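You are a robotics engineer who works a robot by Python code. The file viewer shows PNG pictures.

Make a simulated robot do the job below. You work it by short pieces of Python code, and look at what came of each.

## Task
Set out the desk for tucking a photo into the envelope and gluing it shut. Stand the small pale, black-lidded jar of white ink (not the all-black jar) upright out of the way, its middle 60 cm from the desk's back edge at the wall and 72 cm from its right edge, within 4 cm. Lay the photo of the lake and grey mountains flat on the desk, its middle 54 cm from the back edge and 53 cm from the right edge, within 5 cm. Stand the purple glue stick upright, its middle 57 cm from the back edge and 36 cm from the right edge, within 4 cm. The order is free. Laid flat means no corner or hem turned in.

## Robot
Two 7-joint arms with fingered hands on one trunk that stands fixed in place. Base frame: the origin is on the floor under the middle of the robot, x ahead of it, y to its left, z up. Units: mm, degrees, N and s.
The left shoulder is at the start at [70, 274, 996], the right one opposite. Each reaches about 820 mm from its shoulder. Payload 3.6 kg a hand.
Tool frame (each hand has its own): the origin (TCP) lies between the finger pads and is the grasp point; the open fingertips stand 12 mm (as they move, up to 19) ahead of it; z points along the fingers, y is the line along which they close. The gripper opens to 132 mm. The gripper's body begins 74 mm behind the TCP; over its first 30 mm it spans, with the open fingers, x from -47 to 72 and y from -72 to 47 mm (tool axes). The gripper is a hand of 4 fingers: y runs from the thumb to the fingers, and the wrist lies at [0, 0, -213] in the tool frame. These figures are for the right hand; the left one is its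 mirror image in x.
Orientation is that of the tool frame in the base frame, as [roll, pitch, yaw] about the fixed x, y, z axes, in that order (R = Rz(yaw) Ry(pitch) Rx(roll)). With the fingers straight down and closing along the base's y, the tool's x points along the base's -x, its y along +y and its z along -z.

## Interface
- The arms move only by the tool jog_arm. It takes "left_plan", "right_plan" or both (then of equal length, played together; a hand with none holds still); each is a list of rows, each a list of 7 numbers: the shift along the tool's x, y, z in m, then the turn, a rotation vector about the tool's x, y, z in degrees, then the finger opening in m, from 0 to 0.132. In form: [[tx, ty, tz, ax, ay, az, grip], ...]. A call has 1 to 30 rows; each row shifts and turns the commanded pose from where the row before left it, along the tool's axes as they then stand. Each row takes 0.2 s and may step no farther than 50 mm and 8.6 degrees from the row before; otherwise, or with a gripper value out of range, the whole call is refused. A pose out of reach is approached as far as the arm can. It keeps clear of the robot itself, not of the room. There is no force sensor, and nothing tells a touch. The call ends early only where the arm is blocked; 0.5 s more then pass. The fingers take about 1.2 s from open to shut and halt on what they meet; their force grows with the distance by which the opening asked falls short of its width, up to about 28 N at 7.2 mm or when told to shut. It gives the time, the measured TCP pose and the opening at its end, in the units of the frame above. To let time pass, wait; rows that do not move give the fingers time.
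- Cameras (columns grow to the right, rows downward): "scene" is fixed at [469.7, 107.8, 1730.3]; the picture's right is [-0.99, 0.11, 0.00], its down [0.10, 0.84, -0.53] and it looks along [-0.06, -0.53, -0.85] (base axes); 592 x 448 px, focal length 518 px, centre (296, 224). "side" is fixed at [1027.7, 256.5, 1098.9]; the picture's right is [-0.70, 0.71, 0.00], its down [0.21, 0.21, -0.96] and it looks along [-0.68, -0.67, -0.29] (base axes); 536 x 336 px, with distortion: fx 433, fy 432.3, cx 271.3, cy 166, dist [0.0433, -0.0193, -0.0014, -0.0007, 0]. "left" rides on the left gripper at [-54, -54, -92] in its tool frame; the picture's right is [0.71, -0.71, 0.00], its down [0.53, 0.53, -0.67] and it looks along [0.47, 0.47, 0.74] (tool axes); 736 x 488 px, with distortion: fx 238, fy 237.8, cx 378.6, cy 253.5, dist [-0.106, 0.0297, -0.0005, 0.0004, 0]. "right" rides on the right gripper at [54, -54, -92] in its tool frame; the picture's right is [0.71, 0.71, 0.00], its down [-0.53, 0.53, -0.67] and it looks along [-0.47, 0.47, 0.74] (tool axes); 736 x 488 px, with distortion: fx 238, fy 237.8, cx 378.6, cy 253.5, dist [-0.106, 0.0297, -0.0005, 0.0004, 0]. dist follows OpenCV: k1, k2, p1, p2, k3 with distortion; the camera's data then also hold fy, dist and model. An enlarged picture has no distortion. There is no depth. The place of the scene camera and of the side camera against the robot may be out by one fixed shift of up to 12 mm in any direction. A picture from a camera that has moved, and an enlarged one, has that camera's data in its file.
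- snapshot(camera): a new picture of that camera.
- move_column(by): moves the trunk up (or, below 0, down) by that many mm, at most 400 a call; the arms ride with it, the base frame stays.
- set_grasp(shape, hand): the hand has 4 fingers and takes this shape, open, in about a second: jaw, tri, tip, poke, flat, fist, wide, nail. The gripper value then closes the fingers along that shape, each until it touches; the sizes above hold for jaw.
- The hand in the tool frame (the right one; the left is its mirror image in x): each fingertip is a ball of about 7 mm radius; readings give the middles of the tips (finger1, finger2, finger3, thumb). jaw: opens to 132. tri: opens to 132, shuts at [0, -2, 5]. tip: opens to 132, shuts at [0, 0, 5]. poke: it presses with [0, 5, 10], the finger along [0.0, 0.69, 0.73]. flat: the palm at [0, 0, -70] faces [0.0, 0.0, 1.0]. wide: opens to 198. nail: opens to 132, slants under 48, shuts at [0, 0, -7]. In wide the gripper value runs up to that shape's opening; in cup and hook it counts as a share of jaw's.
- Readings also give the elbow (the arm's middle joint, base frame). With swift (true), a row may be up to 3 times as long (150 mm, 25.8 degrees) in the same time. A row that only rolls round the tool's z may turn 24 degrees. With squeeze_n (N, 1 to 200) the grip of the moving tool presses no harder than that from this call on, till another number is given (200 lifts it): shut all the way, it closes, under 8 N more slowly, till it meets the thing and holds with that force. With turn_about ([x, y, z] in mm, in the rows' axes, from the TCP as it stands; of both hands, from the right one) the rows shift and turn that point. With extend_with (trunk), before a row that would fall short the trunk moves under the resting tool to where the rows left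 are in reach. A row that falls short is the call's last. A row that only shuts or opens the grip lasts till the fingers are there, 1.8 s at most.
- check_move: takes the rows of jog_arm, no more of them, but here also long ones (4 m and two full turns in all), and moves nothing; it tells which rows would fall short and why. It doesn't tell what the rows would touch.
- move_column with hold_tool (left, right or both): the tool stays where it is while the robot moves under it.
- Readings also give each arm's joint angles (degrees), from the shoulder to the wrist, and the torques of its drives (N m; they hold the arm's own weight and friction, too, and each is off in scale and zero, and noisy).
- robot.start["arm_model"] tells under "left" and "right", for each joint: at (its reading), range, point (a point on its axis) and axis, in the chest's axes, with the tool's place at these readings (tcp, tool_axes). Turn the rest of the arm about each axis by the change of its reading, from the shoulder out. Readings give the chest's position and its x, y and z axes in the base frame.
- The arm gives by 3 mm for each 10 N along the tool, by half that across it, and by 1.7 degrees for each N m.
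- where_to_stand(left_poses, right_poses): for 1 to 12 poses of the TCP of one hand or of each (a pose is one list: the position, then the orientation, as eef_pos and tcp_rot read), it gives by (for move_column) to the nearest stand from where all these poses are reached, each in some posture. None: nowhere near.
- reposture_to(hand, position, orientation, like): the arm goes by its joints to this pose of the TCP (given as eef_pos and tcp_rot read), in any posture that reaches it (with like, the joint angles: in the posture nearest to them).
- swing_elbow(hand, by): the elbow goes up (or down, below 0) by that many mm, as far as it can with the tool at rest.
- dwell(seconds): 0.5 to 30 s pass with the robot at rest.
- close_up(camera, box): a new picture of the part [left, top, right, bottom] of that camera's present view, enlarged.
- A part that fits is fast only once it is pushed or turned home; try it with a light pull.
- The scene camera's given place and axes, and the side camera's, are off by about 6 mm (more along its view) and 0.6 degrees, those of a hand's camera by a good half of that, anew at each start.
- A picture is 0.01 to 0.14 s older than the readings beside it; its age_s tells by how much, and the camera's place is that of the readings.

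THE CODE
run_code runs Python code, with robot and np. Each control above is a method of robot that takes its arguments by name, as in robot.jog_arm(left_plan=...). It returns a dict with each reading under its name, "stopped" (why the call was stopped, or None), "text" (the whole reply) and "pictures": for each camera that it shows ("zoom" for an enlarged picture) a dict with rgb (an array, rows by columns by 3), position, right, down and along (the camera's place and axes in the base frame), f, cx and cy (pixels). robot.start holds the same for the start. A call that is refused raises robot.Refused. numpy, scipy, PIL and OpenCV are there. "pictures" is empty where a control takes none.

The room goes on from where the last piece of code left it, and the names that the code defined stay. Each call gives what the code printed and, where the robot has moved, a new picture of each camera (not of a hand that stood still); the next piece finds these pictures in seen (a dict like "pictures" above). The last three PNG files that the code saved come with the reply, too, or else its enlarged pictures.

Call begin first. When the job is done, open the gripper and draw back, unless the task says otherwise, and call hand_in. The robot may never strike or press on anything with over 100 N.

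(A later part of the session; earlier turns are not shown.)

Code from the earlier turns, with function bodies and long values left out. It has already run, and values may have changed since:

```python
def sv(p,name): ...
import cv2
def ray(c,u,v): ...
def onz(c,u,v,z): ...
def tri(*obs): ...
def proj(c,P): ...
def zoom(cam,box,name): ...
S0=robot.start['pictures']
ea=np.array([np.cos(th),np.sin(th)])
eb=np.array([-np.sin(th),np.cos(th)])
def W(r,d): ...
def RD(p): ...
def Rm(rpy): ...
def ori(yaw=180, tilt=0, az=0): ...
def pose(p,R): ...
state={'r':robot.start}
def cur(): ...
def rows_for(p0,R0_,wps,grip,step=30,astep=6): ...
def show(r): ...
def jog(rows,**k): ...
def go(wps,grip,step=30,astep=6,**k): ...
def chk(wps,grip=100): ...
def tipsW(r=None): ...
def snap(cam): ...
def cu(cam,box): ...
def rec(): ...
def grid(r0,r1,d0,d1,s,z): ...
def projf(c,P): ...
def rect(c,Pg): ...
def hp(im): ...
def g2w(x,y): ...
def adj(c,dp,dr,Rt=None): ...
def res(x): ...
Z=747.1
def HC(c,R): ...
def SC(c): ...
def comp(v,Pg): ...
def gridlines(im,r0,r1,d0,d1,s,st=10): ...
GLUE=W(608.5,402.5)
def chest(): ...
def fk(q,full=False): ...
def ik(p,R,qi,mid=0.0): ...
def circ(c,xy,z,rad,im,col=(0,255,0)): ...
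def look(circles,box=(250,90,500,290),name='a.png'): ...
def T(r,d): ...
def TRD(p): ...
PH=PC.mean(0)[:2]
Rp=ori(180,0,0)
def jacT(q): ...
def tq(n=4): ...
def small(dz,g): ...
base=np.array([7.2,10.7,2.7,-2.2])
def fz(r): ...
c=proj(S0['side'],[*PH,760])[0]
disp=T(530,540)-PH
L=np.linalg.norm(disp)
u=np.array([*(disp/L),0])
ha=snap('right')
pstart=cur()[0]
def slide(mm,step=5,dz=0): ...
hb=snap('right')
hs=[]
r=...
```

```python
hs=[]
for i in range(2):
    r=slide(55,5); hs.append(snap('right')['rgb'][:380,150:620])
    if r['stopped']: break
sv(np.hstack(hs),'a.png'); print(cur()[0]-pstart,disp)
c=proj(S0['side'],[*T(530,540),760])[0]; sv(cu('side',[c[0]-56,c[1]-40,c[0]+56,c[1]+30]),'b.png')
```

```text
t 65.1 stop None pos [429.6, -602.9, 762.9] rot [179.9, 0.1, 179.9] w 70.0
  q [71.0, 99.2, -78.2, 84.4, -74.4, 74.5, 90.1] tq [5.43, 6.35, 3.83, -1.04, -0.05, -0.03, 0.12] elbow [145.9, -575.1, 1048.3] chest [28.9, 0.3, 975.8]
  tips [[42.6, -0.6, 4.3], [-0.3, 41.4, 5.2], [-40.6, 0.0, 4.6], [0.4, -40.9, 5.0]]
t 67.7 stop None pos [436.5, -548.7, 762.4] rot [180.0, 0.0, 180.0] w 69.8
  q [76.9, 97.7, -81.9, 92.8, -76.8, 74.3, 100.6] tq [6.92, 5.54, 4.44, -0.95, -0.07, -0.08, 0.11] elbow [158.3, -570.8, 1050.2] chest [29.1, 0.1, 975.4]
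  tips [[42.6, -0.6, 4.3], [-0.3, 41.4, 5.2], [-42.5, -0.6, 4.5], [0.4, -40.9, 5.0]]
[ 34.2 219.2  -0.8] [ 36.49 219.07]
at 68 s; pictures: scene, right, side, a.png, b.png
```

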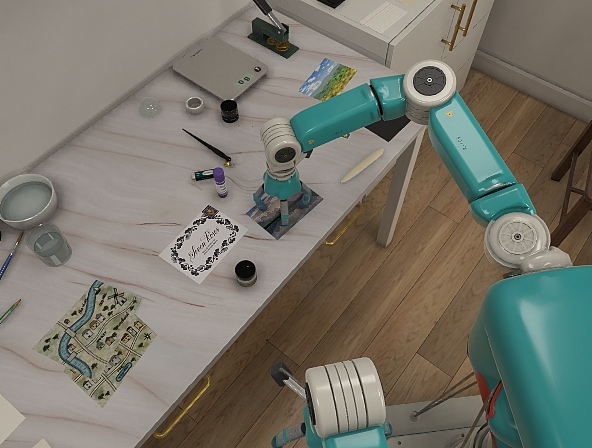

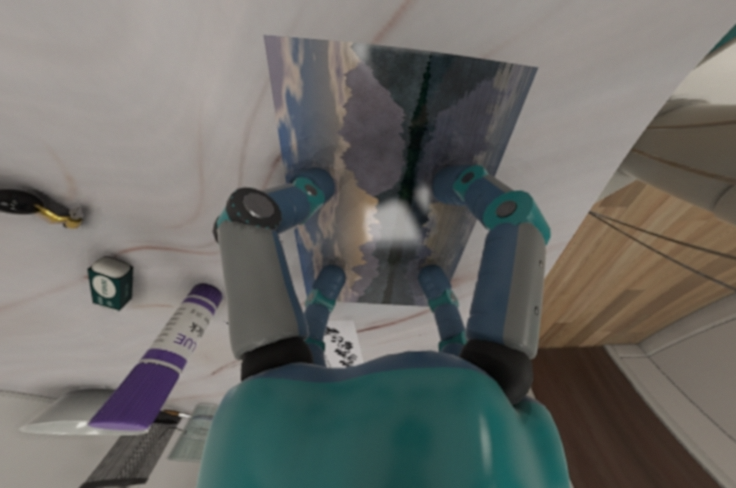

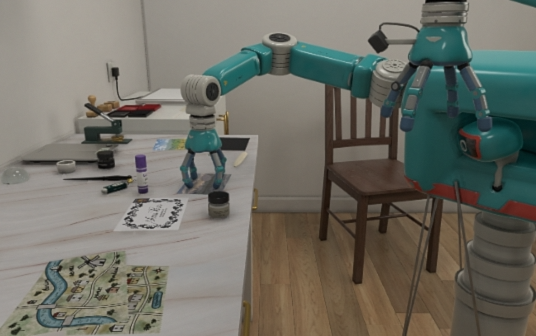

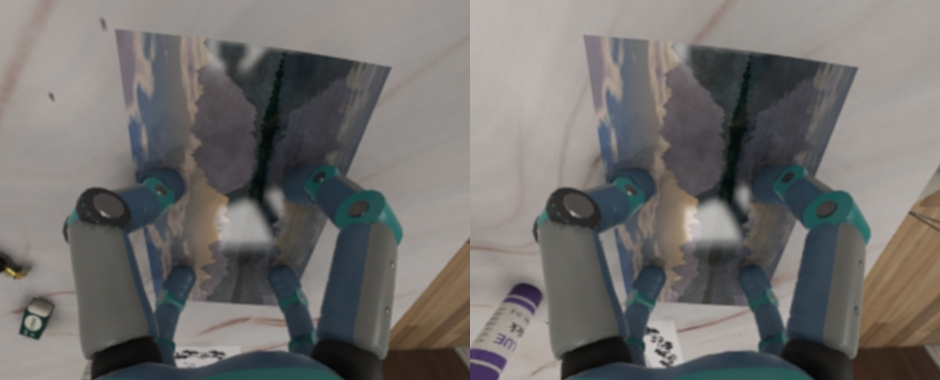

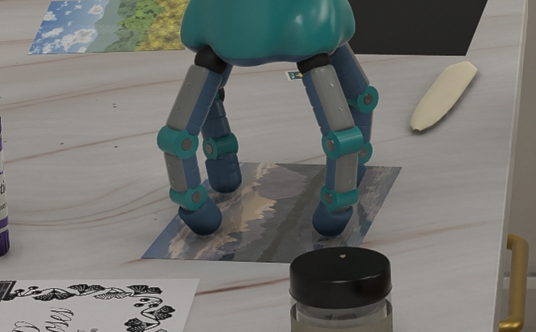

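```python
r=jog([[0,0,-0.003,0,0,0,0.070]]*3+[[0,0,-0.008,0,0,0,0.070]]*2)
p=cur()[0]
Rg=ori(180,2,-33)
wps=[([p[0],p[1],872],Rp),([*GLUE,868],Rg)]
c=robot.check_move(right_plan=rows_for(*cur(),wps+[([*GLUE,812],Rg)],70,4000,360));print(c['text'])
if c['text'].startswith('every'):
    r=go(wps,60,step=20)
    r=robot.dwell(seconds=0.5);state['r']=r;show(r)
    z=look([(GLUE,833,11),(GLUE,Z,10)])
    c=proj(S0['side'],[*GLUE,820])[0]; sv(cu('side',[c[0]-72,c[1]-45,c[0]+72,c[1]+45]),'b.png')
```

```text
t 69.1 stop None pos [437.9, -548.2, 785.4] rot [-179.9, 0.0, 180.0] w 69.8
  q [78.6, 98.8, -80.3, 92.9, -76.4, 77.5, 100.5] tq [7.53, 6.53, 4.9, -1.79, 0.01, 0.03, -0.03] elbow [154.4, -571.6, 1054.5] chest [29.4, -0.1, 975.4]
  tips [[42.6, -0.6, 4.3], [-0.3, 41.4, 5.2], [-42.5, -0.6, 4.5], [0.4, -40.9, 5.0]]
every row is in reach
right fingertips at the last pose, as now bent (base frame): [[530.0, -601.0, 806.0], [572.0, -559.0, 806.0], [614.0, -601.0, 808.0], [572.0, -642.0, 808.0]]
t 72.3 stop None pos [571.6, -600.2, 867.4] rot [-178.8, 1.6, -180.0] w 60.0
  q [92.4, 67.4, -75.3, 29.8, -85.2, 95.9, 72.6] tq [12.03, 6.31, 2.82, -0.4, -0.01, -0.11, 0.05] elbow [302.0, -485.6, 1040.6] chest [29.4, -0.1, 975.4]
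  tips [[36.2, 0.0, 4.8], [0.1, 36.1, 4.5], [-37.0, 0.0, 4.8], [-0.3, -37.0, 4.1]]
t 72.8 stop None pos [571.7, -600.3, 867.2] rot [-178.8, 1.7, -180.0] w 60.0
  q [92.3, 67.5, -75.3, 29.9, -85.2, 95.8, 72.7] tq [11.95, 5.83, 2.84, -0.78, 0.0, 0.02, 0.01] elbow [300.5, -484.0, 1038.0] chest [29.6, -0.1, 975.4]
  tips [[36.2, 0.0, 4.8], [0.1, 36.1, 4.5], [-37.0, 0.0, 4.8], [-0.3, -37.0, 4.1]]
at 73 s; pictures: scene, right, side, a.png, b.png
```

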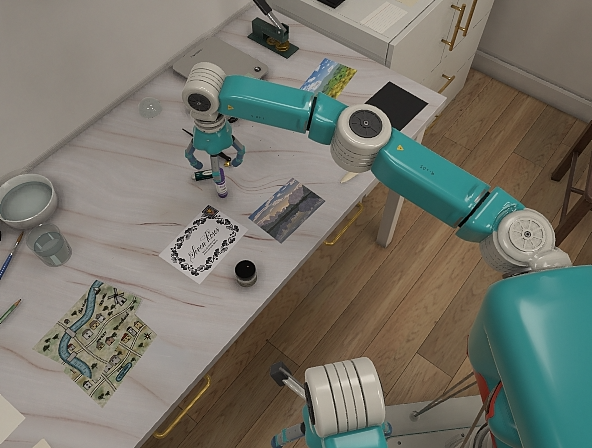

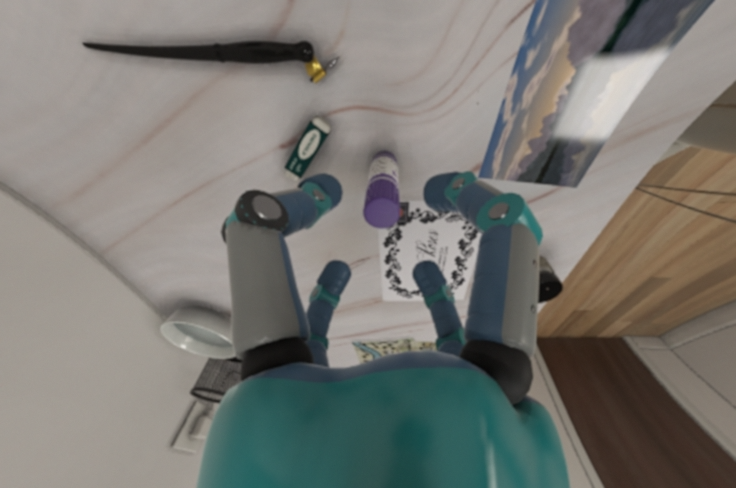

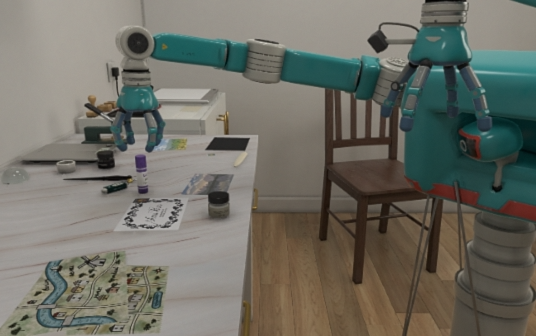

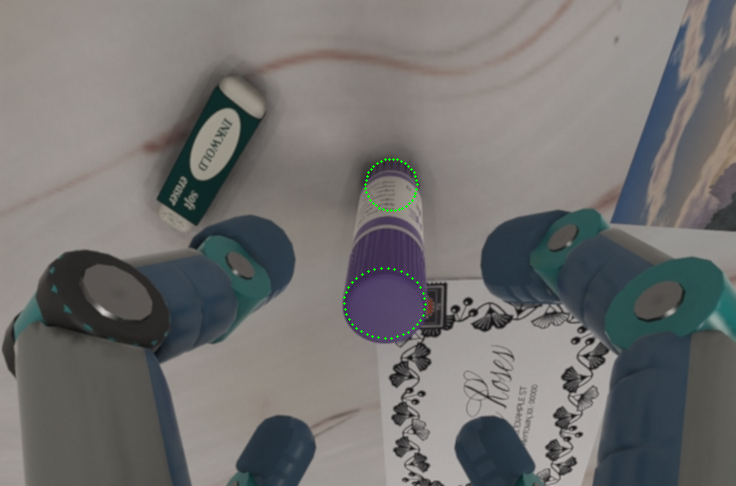

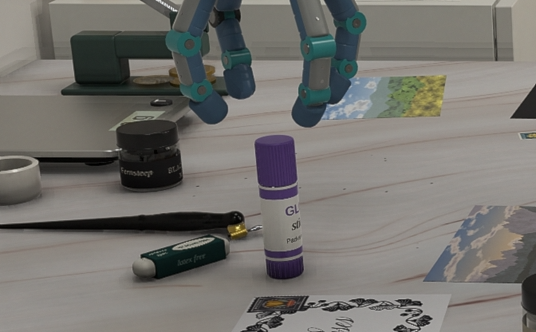

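```python
GL2=GLUE+ea*0.4
Rg=ori(180,1,-33)
r=go([([*GL2,830],Rg)],52,step=10)
r=go([([*GL2,803],Rg)],52,step=7)
r=jog([[0,0,0,0,0,0,0.036]]*2,squeeze_n=6)
print(GL2,tipsW().mean(0))
z=look([(GLUE,834,11),(GLUE,Z,10),(tipsW().mean(0)[:2],797,11)],box=(260,160,500,350))
c=proj(S0['side'],[*GLUE,800])[0]; sv(cu('side',[c[0]-48,c[1]-30,c[0]+48,c[1]+30]),'b.png')
c=proj(SC(S0['scene']),[*GLUE,800])[0]; sv(cu('scene',[c[0]-50,c[1]-40,c[0]+50,c[1]+35]),'c.png')
```

```text
t 74.2 stop None pos [571.2, -601.8, 830.2] rot [-179.4, 1.2, 179.9] w 52.2
  q [88.0, 66.9, -74.7, 30.3, -83.9, 92.7, 72.7] tq [12.75, 6.4, 2.5, -0.45, -0.13, 0.07, -0.02] elbow [299.3, -487.9, 1021.8] chest [29.4, -0.1, 975.4]
  tips [[32.7, -0.5, 5.2], [-0.4, 31.4, 4.1], [-33.2, 0.0, 4.6], [-0.8, -32.9, 5.3]]
t 75.3 stop None pos [571.0, -600.5, 804.3] rot [-179.6, 0.6, 179.9] w 52.2
  q [85.3, 66.0, -74.6, 30.5, -83.4, 90.6, 73.0] tq [12.31, 7.49, 2.64, -0.7, 0.03, -0.03, 0.08] elbow [300.1, -486.8, 1009.3] chest [29.6, 0.0, 975.4]
  tips [[32.7, -0.5, 5.2], [-0.4, 31.4, 4.1], [-33.2, 0.0, 4.6], [-0.8, -32.9, 5.3]]
t 76.5 stop None pos [570.9, -600.8, 804.5] rot [-179.6, 0.6, 179.9] w 35.4
  q [85.3, 66.0, -74.6, 30.6, -83.4, 90.6, 73.0] tq [12.56, 7.13, 2.57, -0.99, 0.01, -0.01, -0.03] elbow [300.1, -486.8, 1009.3] chest [29.6, -0.1, 975.4]
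  tips [[24.5, 0.3, 4.7], [-0.1, 24.0, 5.3], [-24.5, 1.1, 4.5], [0.9, -24.0, 4.9]]
[ 571.99 -601.05] [ 570.75 -600.48  799.65]
at 77 s; pictures: scene, right, side, a.png, b.png, c.png
```

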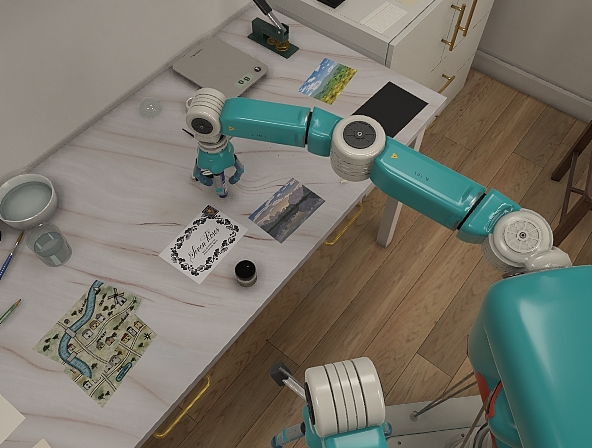

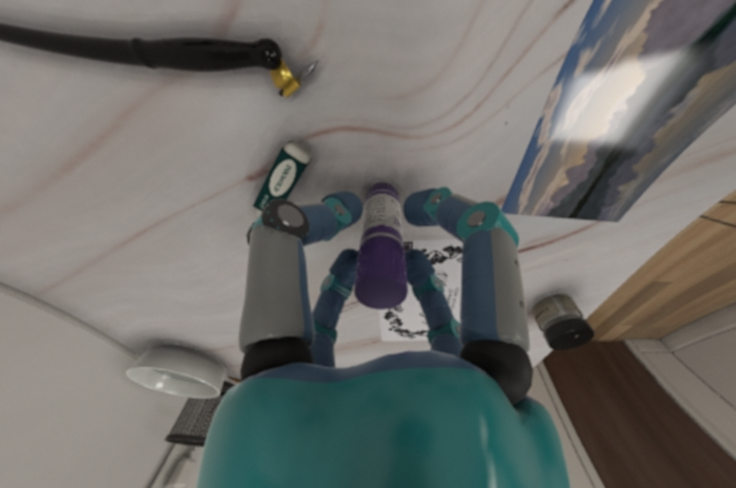

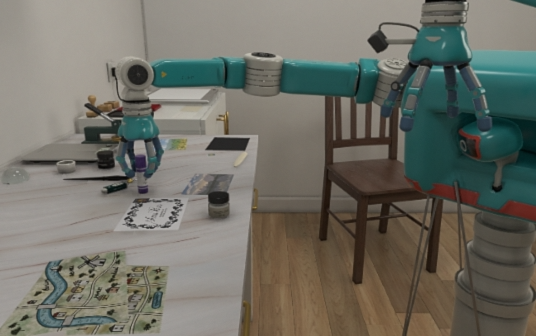

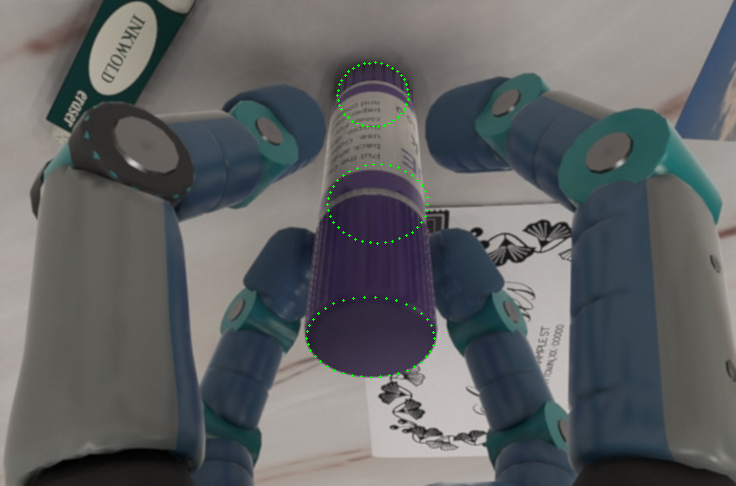

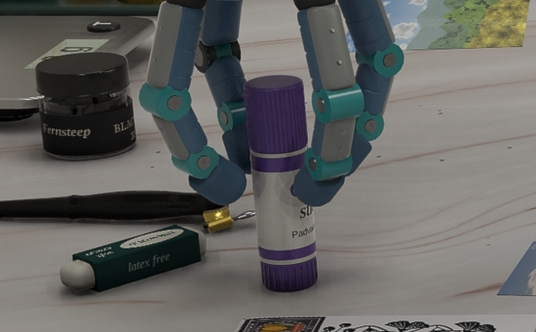

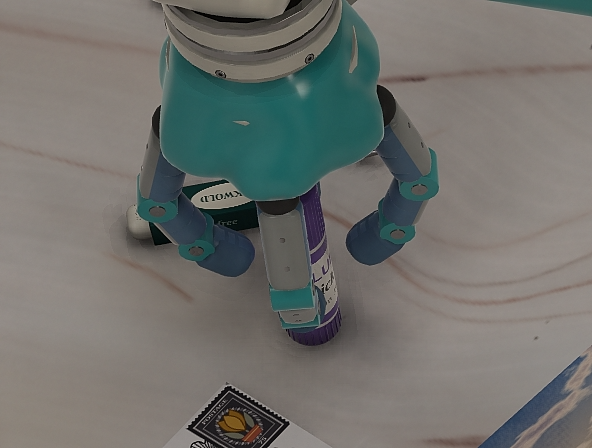

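```python
r=jog([[0,0,0,0,0,0,0.0]]*2,squeeze_n=7)
pg,Rgm=cur()
g0=cu('right',(260,160,500,350))
r=jog([[0,0,-0.006,0,0,0,0.0]]*4)
g1=cu('right',(260,160,500,350))
sv(np.hstack([g0['rgb'],g1['rgb']]),'a.png')
c=proj(S0['side'],[*GLUE,810])[0]; sv(cu('side',[c[0]-56,c[1]-35,c[0]+56,c[1]+35]),'b.png')
```

```text
t 78.0 stop None pos [573.7, -601.0, 803.6] rot [-179.6, 0.6, 179.9] w 16.4
  q [85.4, 65.6, -74.6, 29.8, -83.5, 90.6, 72.6] tq [12.67, 6.82, 2.64, -0.69, 0.01, -0.01, 0.03] elbow [305.1, -485.8, 1009.9] chest [29.5, 0.0, 975.4]
  tips [[15.5, -0.1, 5.1], [0.1, 17.3, 6.1], [-16.3, -0.6, 4.5], [0.3, -14.1, 5.5]]
t 79.2 stop None pos [572.4, -601.3, 829.1] rot [-179.6, 0.6, 179.9] w 16.3
  q [88.5, 65.0, -75.0, 26.9, -84.3, 93.2, 71.2] tq [13.52, 6.19, 2.56, -0.74, -0.05, 0.1, -0.03] elbow [307.2, -478.9, 1019.8] chest [29.6, -0.1, 975.4]
  tips [[15.5, -0.1, 5.1], [0.1, 17.3, 6.1], [-16.3, -0.6, 4.5], [0.3, -14.1, 5.5]]
at 79 s; pictures: scene, right, side, a.png, b.png
```

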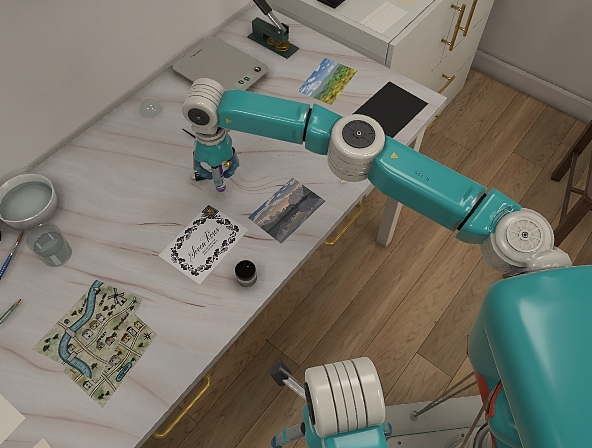

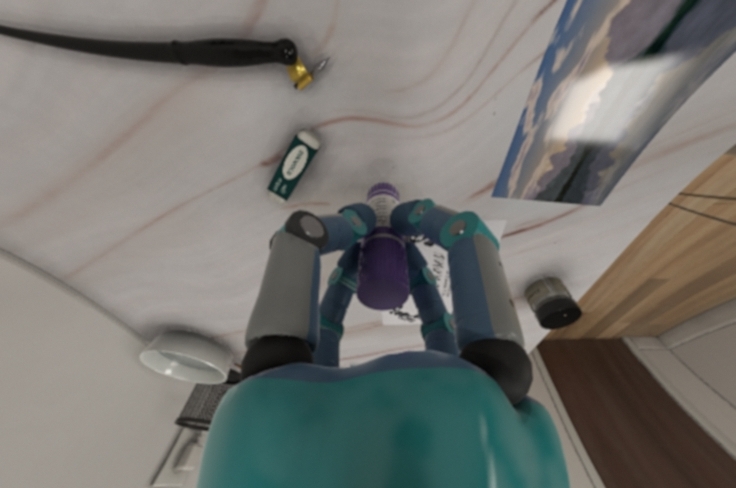

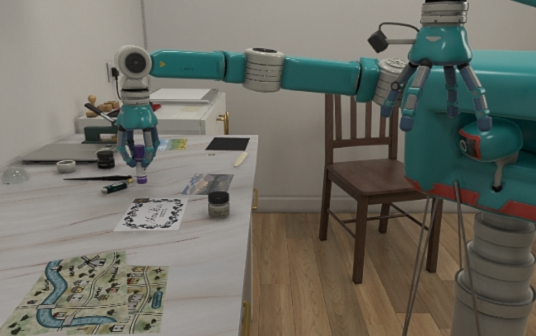

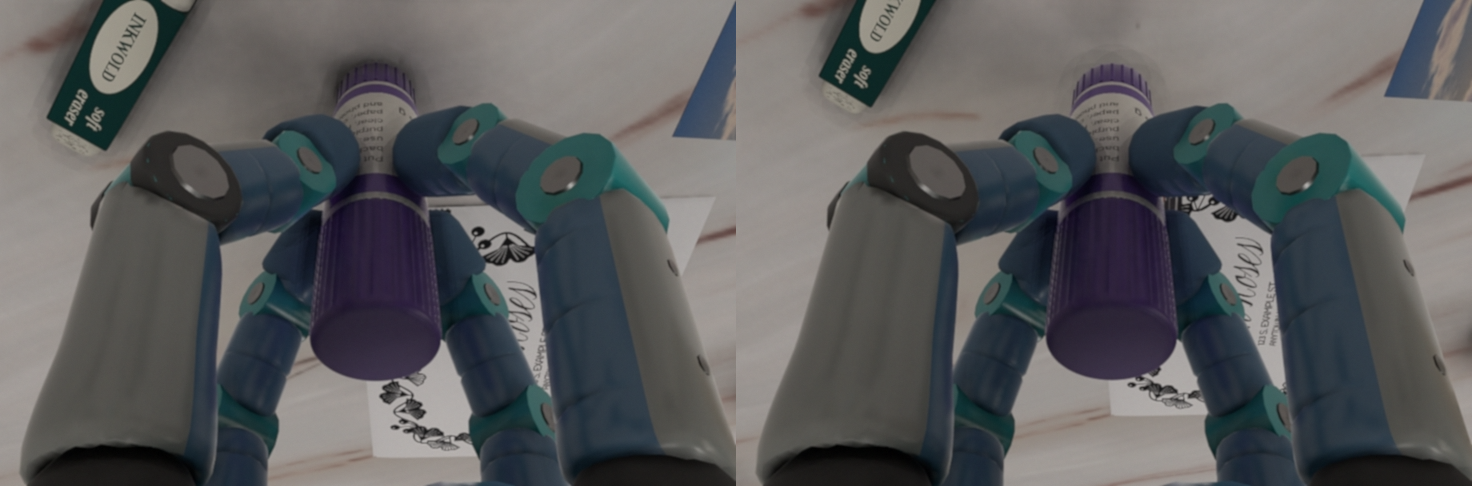

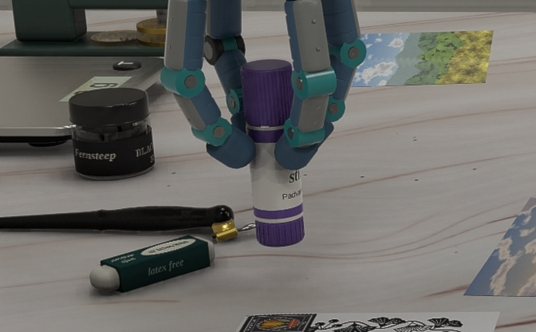

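```python
GT=T(360,568)
wps=[([*(GLUE+eb*15),850],Rg),([*GT,850],Rg),([*GT,820],Rg)]
c=robot.check_move(right_plan=rows_for(*cur(),wps+[([*GT,802],Rg)],0,4000,360));print(c['text'])
if c['text'].startswith('every'):
    r=go(wps,0,step=15)
    print(TRD(cur()[0]))
    z=look([(GT,Z+1,11)],box=(260,100,560,350))
    g2=cu('right',(260,160,500,350)); sv(np.hstack([g1['rgb'],g2['rgb']]),'c.png')
    c=proj(S0['side'],[*GT,790])[0]; sv(cu('side',[c[0]-45,c[1]-28,c[0]+45,c[1]+28]),'b.png')
```

```text
every row is in reach
right fingertips at the last pose, as now bent (base frame): [[278.0, -653.0, 795.0], [292.0, -636.0, 794.0], [309.0, -653.0, 796.0], [293.0, -667.0, 795.0]]
t 84.3 stop None pos [293.8, -653.6, 817.9] rot [-179.6, 0.6, 179.9] w 16.8
  q [74.6, 124.7, -85.8, 98.6, -68.6, 73.7, 78.1] tq [2.1, 6.0, 4.52, -2.67, 0.03, -0.09, -0.03] elbow [22.6, -568.3, 1098.4] chest [29.5, -0.6, 971.8]
  tips [[15.5, -0.1, 5.1], [-0.6, 15.8, 5.4], [-16.3, -0.6, 4.5], [0.3, -14.1, 5.5]]
[360.25 566.64]
at 84 s; pictures: scene, right, side, a.png, c.png, b.png
```

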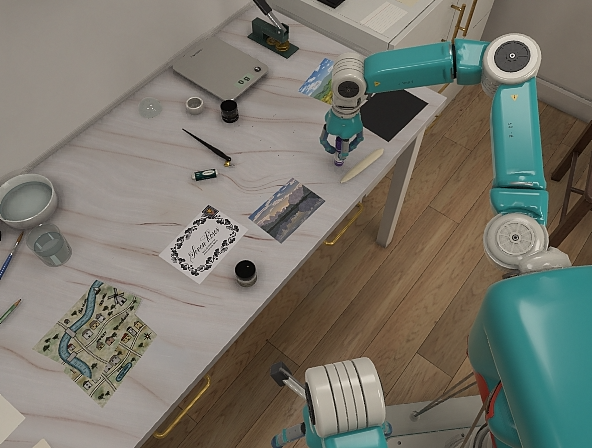

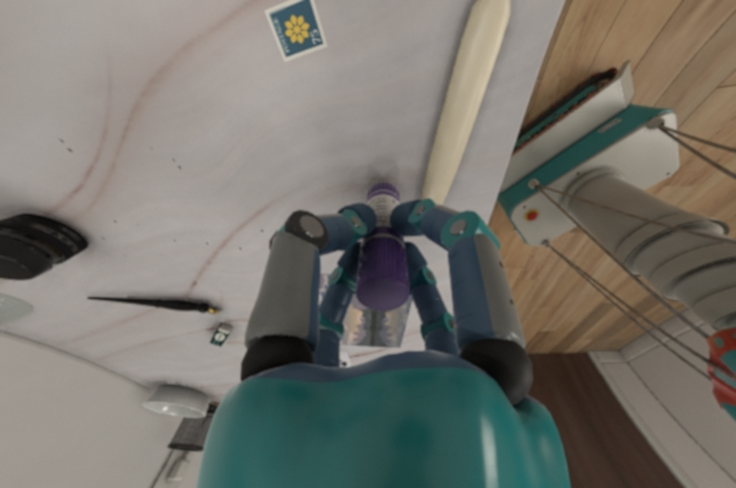

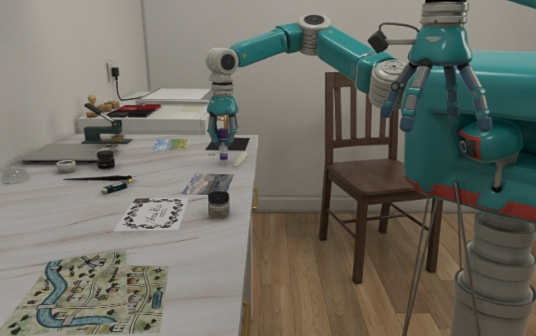

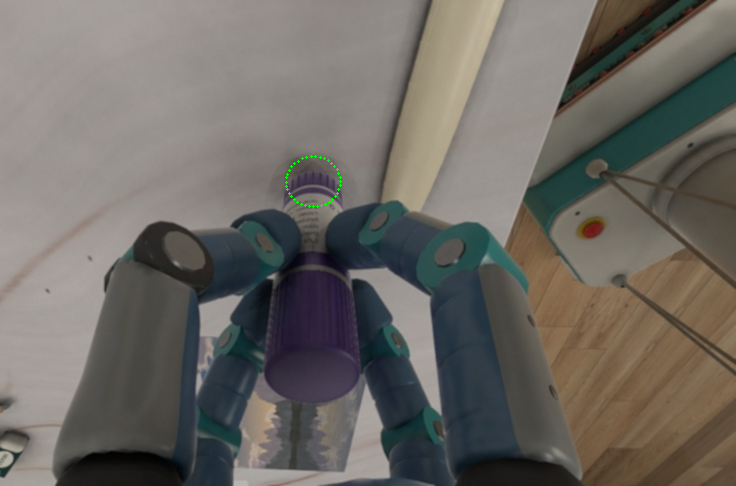

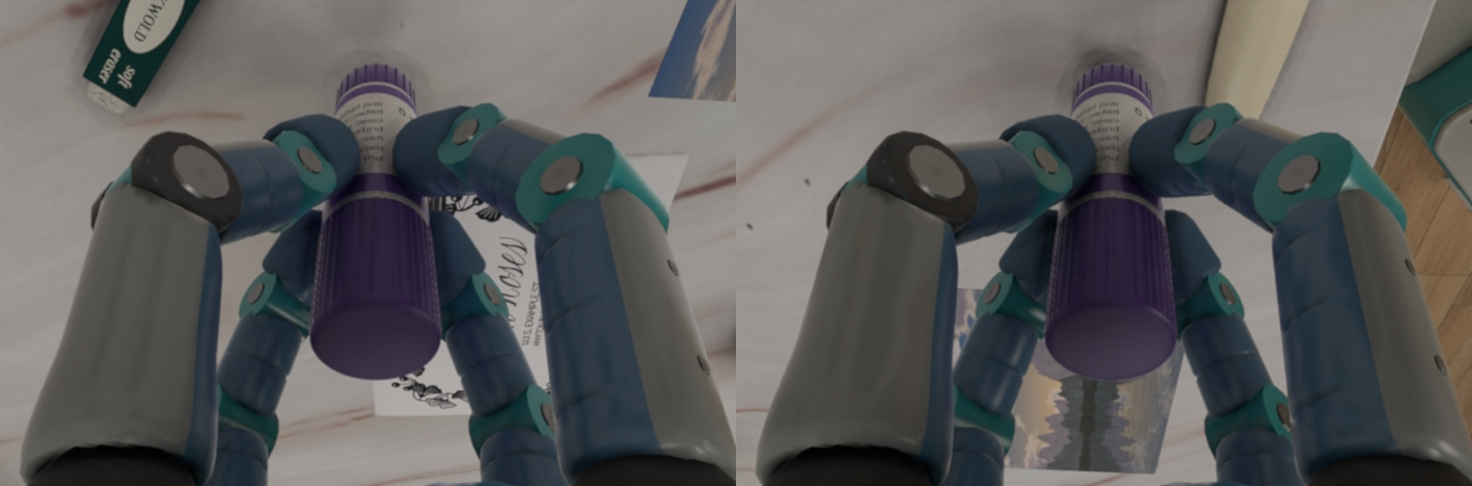

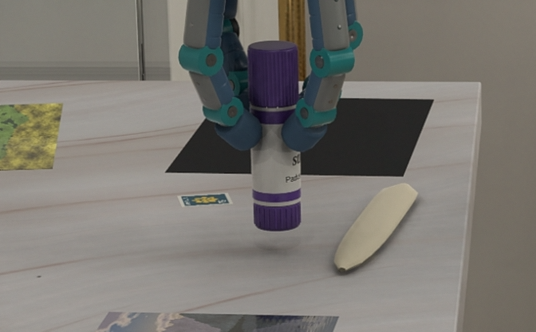

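```python
def capshift(a,b):
    ga=cv2.cvtColor(a['rgb'],cv2.COLOR_RGB2GRAY).astype(np.float32);gb=cv2.cvtColor(b['rgb'],cv2.COLOR_RGB2GRAY).astype(np.float32)
    T_=ga[90:205,362:392];S=gb[75:220,352:402];m=cv2.matchTemplate(S,T_,cv2.TM_CCOEFF_NORMED);_,mv,_,(mx,my)=cv2.minMaxLoc(m)
    dy=0.5*(m[my-1,mx]-m[my+1,mx])/(m[my-1,mx]-2*mv+m[my+1,mx]) if 0<my<30 else 0
    return mx-10,round(float(my-15+dy),2),round(mv,2)
r=jog([[0,0,0.0035,0,0,0,0]]*3)
for i in range(7):
    r=small(1.0,0); g3=cu('right',(260,160,500,350)); s=capshift(g2,g3); print('  ',s)
    if abs(s[1])>0.7 or r['right_eef_pos'][2]<802.3: break
sv(np.hstack([g2['rgb'],g3['rgb']]),'a.png')
c=proj(S0['side'],[*GT,790])[0]; sv(cu('side',[c[0]-45,c[1]-28,c[0]+45,c[1]+28]),'b.png')
```

```text
t 85.4 stop None pos [293.0, -653.1, 808.8] rot [-179.6, 0.6, 179.9] w 16.8
  q [74.0, 124.2, -86.6, 98.7, -68.6, 72.1, 78.0] tq [2.05, 6.71, 4.83, -2.38, 0.0, 0.04, 0.03] elbow [26.7, -566.6, 1097.6] chest [29.6, -0.7, 971.8]
  tips [[15.5, -0.1, 5.1], [-0.6, 15.8, 5.4], [-16.3, -0.6, 4.5], [0.3, -14.1, 5.5]]
None [292.2, -653.2, 807.3] [-179.6, 0.6, 179.9] 16.2 [2.19, 6.95, 5.07, -2.22, -0.02, -0.01, 0.05] fkz 809.3 [5.1 5.4 4.5 5.5]
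   (0, -0.04, 0.99)
None [292.8, -654.1, 807.0] [-179.6, 0.6, 179.9] 15.6 [2.17, 6.52, 5.1, -2.24, -0.04, 0.01, 0.05] fkz 808.2 [5.1 5.4 4.5 5.5]
   (0, -0.47, 0.99)
None [293.7, -652.6, 806.6] [-179.6, 0.6, 179.9] 15.6 [2.37, 7.38, 5.04, -2.22, -0.03, -0.03, 0.04] fkz 807.0 [5.1 5.4 4.5 5.5]
   (0, -0.46, 0.99)
None [292.7, -652.9, 805.3] [-179.6, 0.6, 179.9] 15.6 [2.03, 6.87, 4.94, -1.9, 0.03, 0.03, 0.0] fkz 806.0 [5.1 5.4 4.5 5.5]
   (0, -0.37, 0.99)
None [292.4, -652.9, 805.1] [-179.6, 0.6, 179.9] 15.6 [1.94, 7.02, 4.72, -1.9, 0.05, 0.07, 0.0] fkz 805.7 [5.1 5.4 4.5 5.5]
   (0, -0.03, 0.99)
None [292.8, -653.4, 804.3] [-179.5, 0.6, 179.9] 15.6 [1.7, 6.67, 4.25, -1.55, 0.15, 0.14, 0.05] fkz 805.7 [5.1 5.4 4.5 5.5]
   (0, 0.01, 0.99)
None [292.6, -653.3, 803.7] [-179.6, 0.7, 179.9] 16.1 [1.33, 5.16, 4.09, -2.13, 0.0, 0.14, 0.03] fkz 805.1 [5.1 5.4 4.5 5.5]
   (0, 0.82, 0.99)
at 92 s; pictures: scene, right, side, a.png, b.png
```

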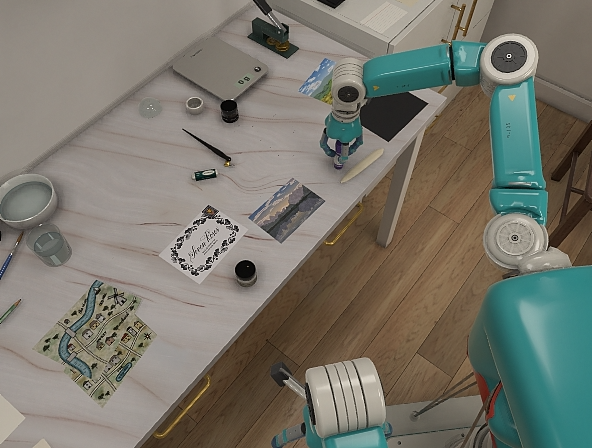

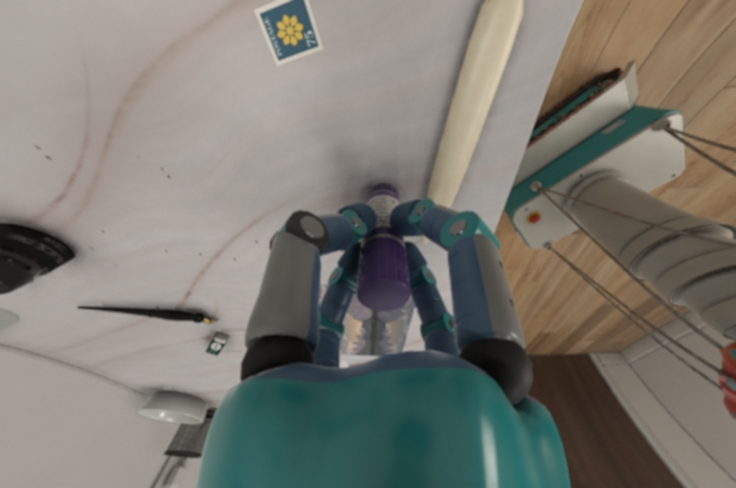

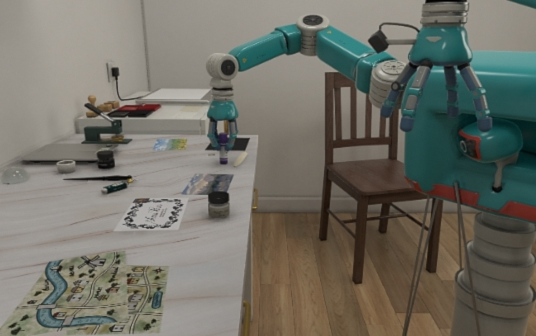

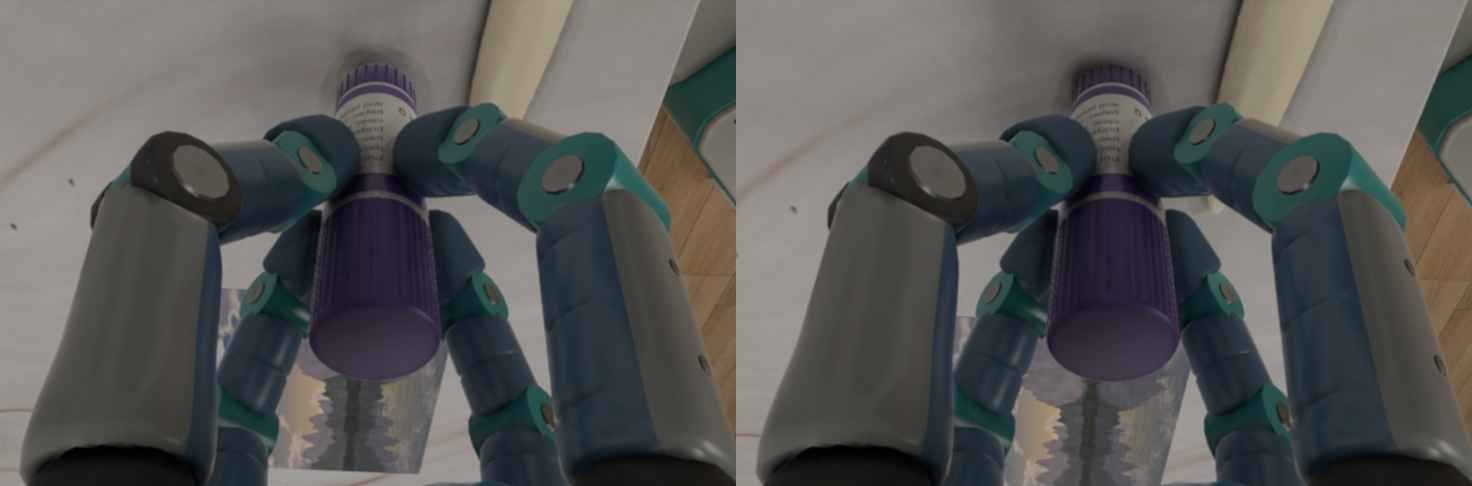

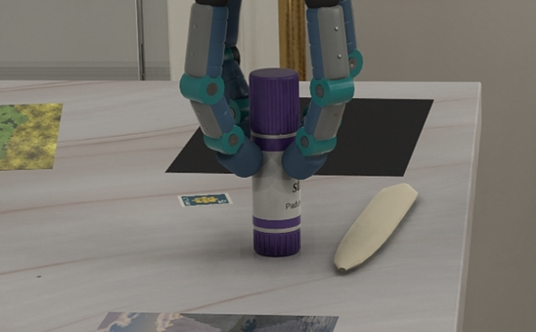

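```python
r=jog([[0,0,0,0,0,0,g] for g in (0.020,0.026,0.034,0.048,0.064,0.064)])
g4=cu('right',(260,160,500,350)); sv(g4,'a.png')
c=proj(S0['side'],[*GT,790])[0]; sv(cu('side',[c[0]-45,c[1]-28,c[0]+45,c[1]+28]),'b.png')
```

```text
t 94.6 stop None pos [292.0, -653.1, 802.7] rot [-179.6, 0.6, 179.9] w 62.0
  q [73.4, 124.0, -87.4, 98.8, -68.6, 70.8, 77.8] tq [2.54, 6.78, 5.19, -2.37, 0.02, -0.03, 0.05] elbow [26.0, -566.8, 1099.5] chest [29.5, -0.7, 971.8]
  tips [[39.3, 0.5, 6.2], [0.2, 37.7, 6.7], [-38.7, -0.2, 5.0], [0.4, -37.6, 6.3]]
at 95 s; pictures: scene, right, side, a.png, b.png
```

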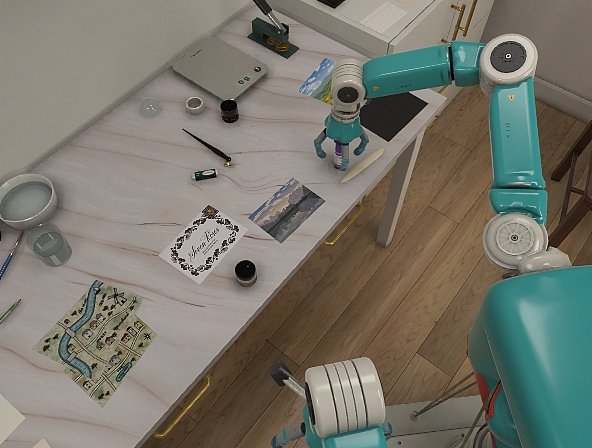

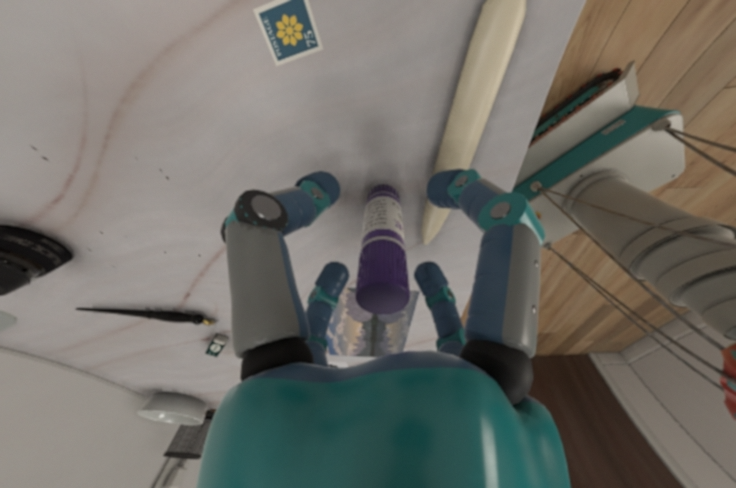

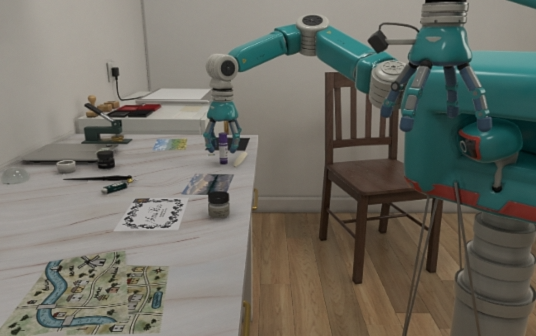

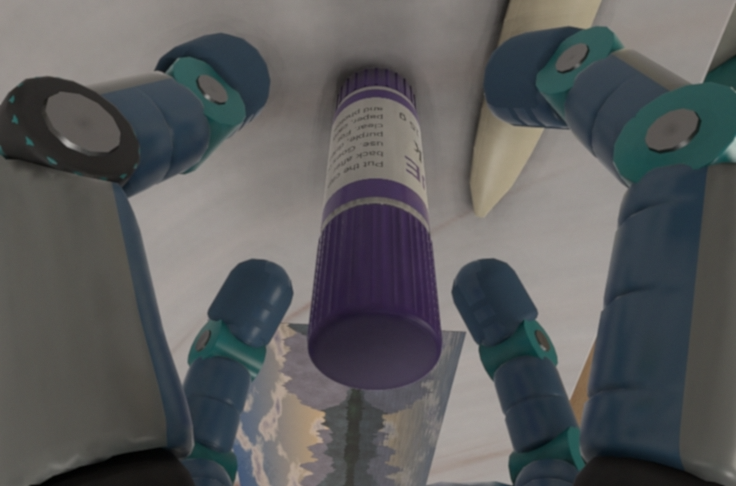

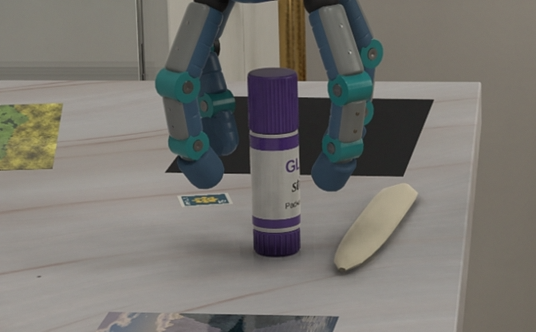

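```python
p=cur()[0]
r=go([([p[0],p[1],860],Rg)],80,step=10)
r=go([([p[0],p[1],920],Rg),([400,-560,950],ori(160,0,0)),([400,-400,980],ori(170,0,0))],132,step=25)
r=robot.dwell(seconds=1.0);state['r']=r
tiles=[cu('scene',b) for b in ([0,0,296,224],[0,224,296,448],[220,0,440,166],[160,80,380,246],[300,60,480,200],[160,170,340,306])]
def topview(base,tl,Pg):
    im=rect(SC(base),Pg)
    for zz in tl:
        i2=rect(SC(zz),Pg); m=cv2.erode((i2.sum(2)>0).astype(np.uint8),np.ones((3,3)))>0; im[m]=i2[m]
    return im
Pg=grid(-40,900,-50,700,1.2,Z)
now=topview(snap('scene'),tiles,Pg)
def px(r_,d_): return (int(round((900-(r_+14.5))*1.2)),int(round((d_-5+50)*1.2)))
for (r_,d_,t) in [(720,600,40),(530,540,50),(360,570,40)]:
    cv2.circle(now,px(r_,d_),int(t*1.2),(0,255,0),1);cv2.drawMarker(now,px(r_,d_),(0,255,0),0,10)
cv2.line(now,px(0,0),px(880,0),(255,0,0),1);cv2.line(now,px(0,0),px(0,680),(255,0,0),1)
sv(now,'a.png')
s0=S0['scene']['rgb'];s1=snap('scene')['rgb']
sv(cv2.resize(np.hstack([s0,s1]),None,fx=1.5,fy=1.5),'b.png')
sv(cu('side',[90,120,280,240]),'c.png')
```

```text
t 96.4 stop None pos [293.6, -653.3, 858.8] rot [-179.3, 0.8, -179.9] w 79.4
  q [78.2, 125.9, -82.0, 96.9, -68.5, 81.4, 77.5] tq [2.03, 4.84, 5.08, -2.25, -0.04, -0.06, 0.06] elbow [15.8, -566.6, 1099.7] chest [30.0, -0.6, 974.3]
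  tips [[46.2, 0.1, 6.5], [0.1, 45.8, 6.1], [-46.3, 0.1, 5.2], [0.2, -45.8, 5.7]]
t 100.1 stop None pos [398.2, -399.3, 981.6] rot [-179.9, 0.3, 170.3] w 131.8
  q [95.4, 94.4, -56.2, 107.1, -65.7, 109.6, 140.7] tq [7.06, 3.54, 4.52, -1.67, 0.1, -0.08, -0.02] elbow [176.9, -551.8, 1084.3] chest [30.6, -0.1, 971.3]
  tips [[73.3, 0.7, 4.7], [0.3, 72.8, 4.7], [-73.0, -0.3, 5.8], [0.1, -73.2, 5.1]]
at 101 s; pictures: scene, right, side, a.png, b.png, c.png
```

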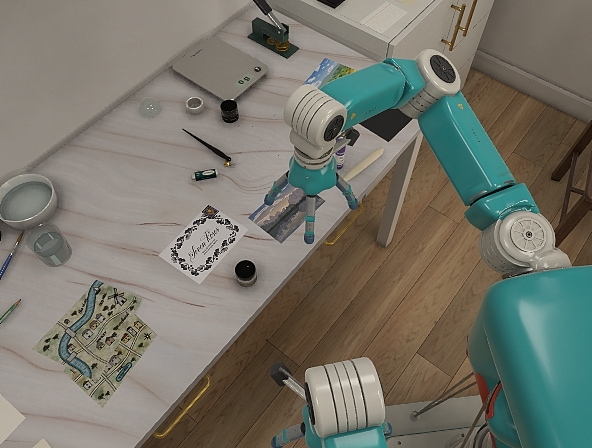

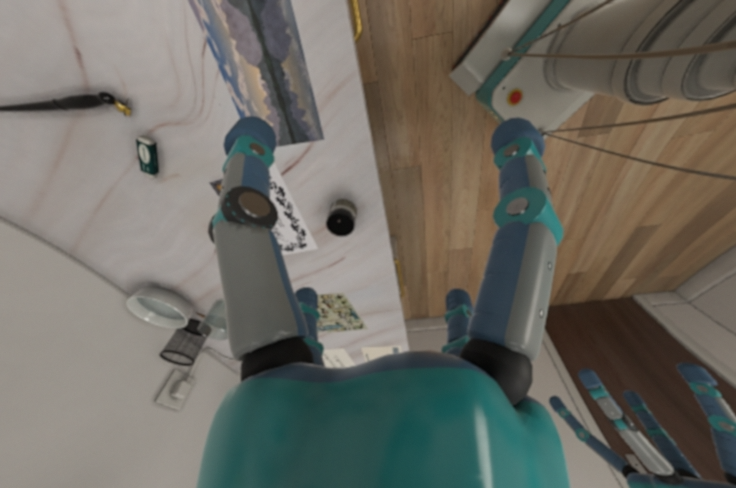

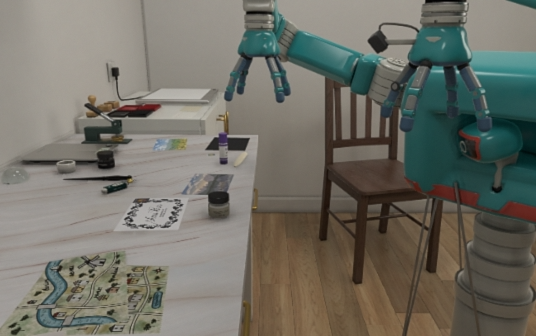

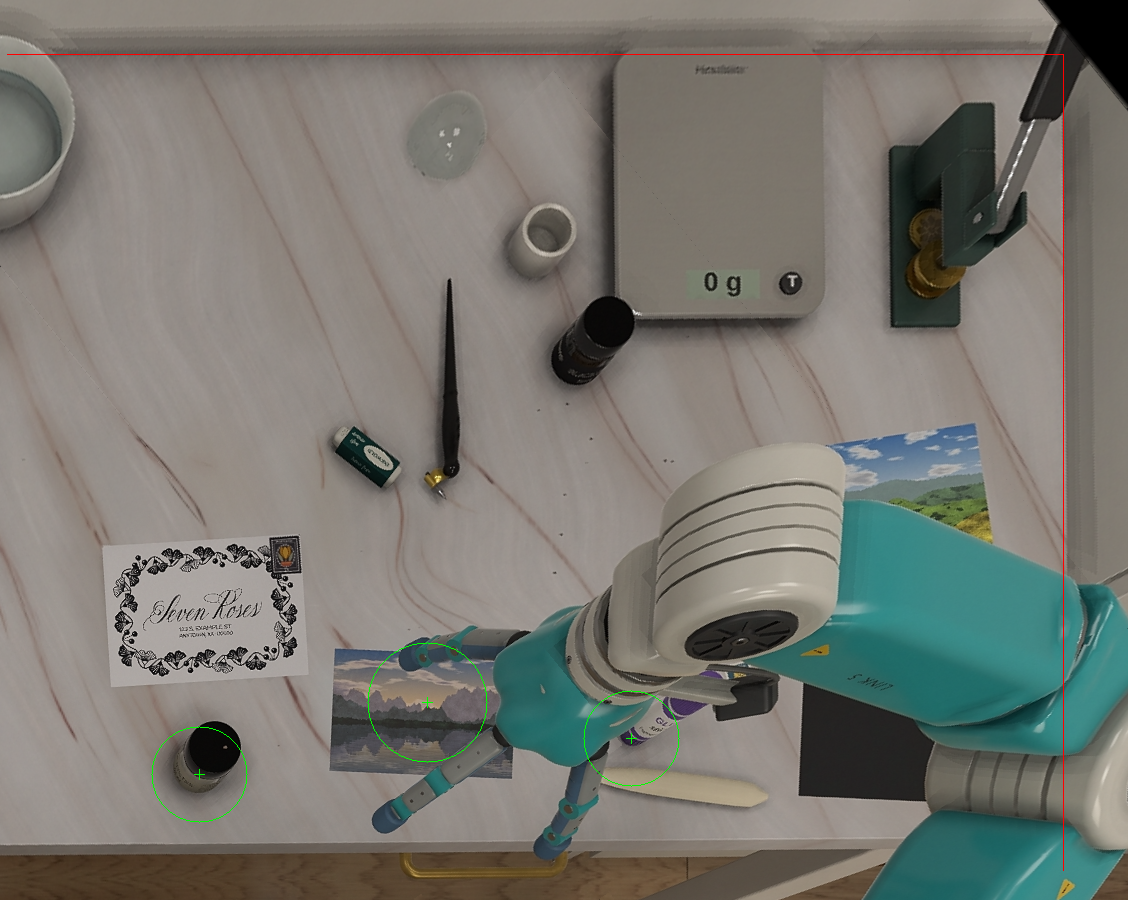

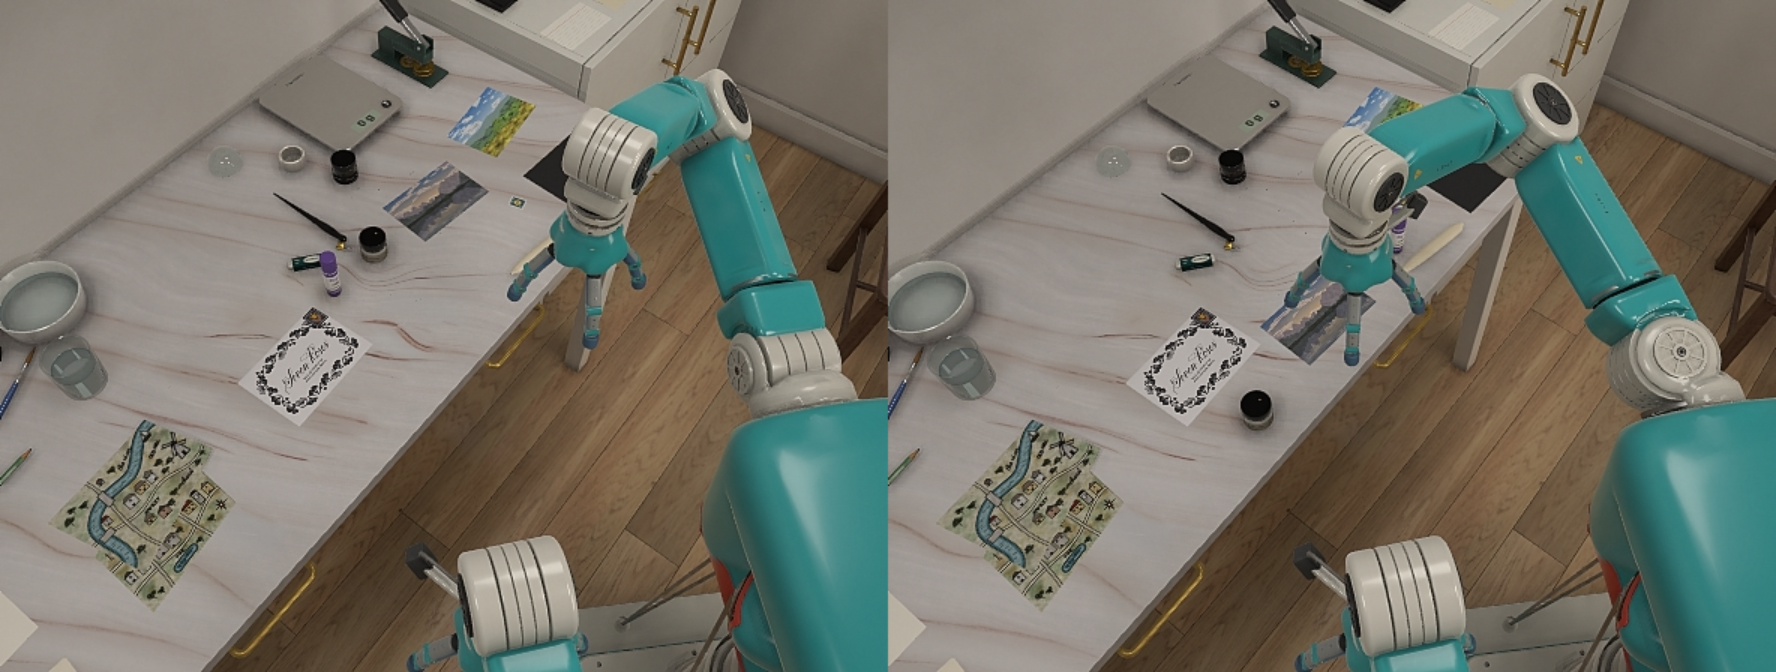

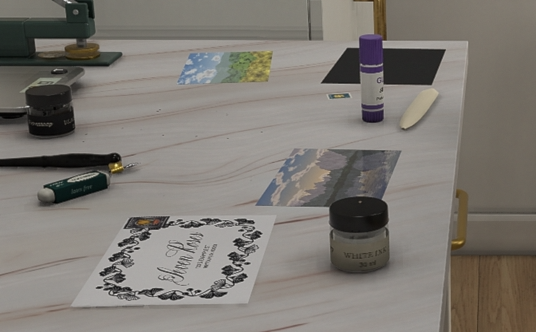

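Request:
hand_in()

```text
Handed in.
```

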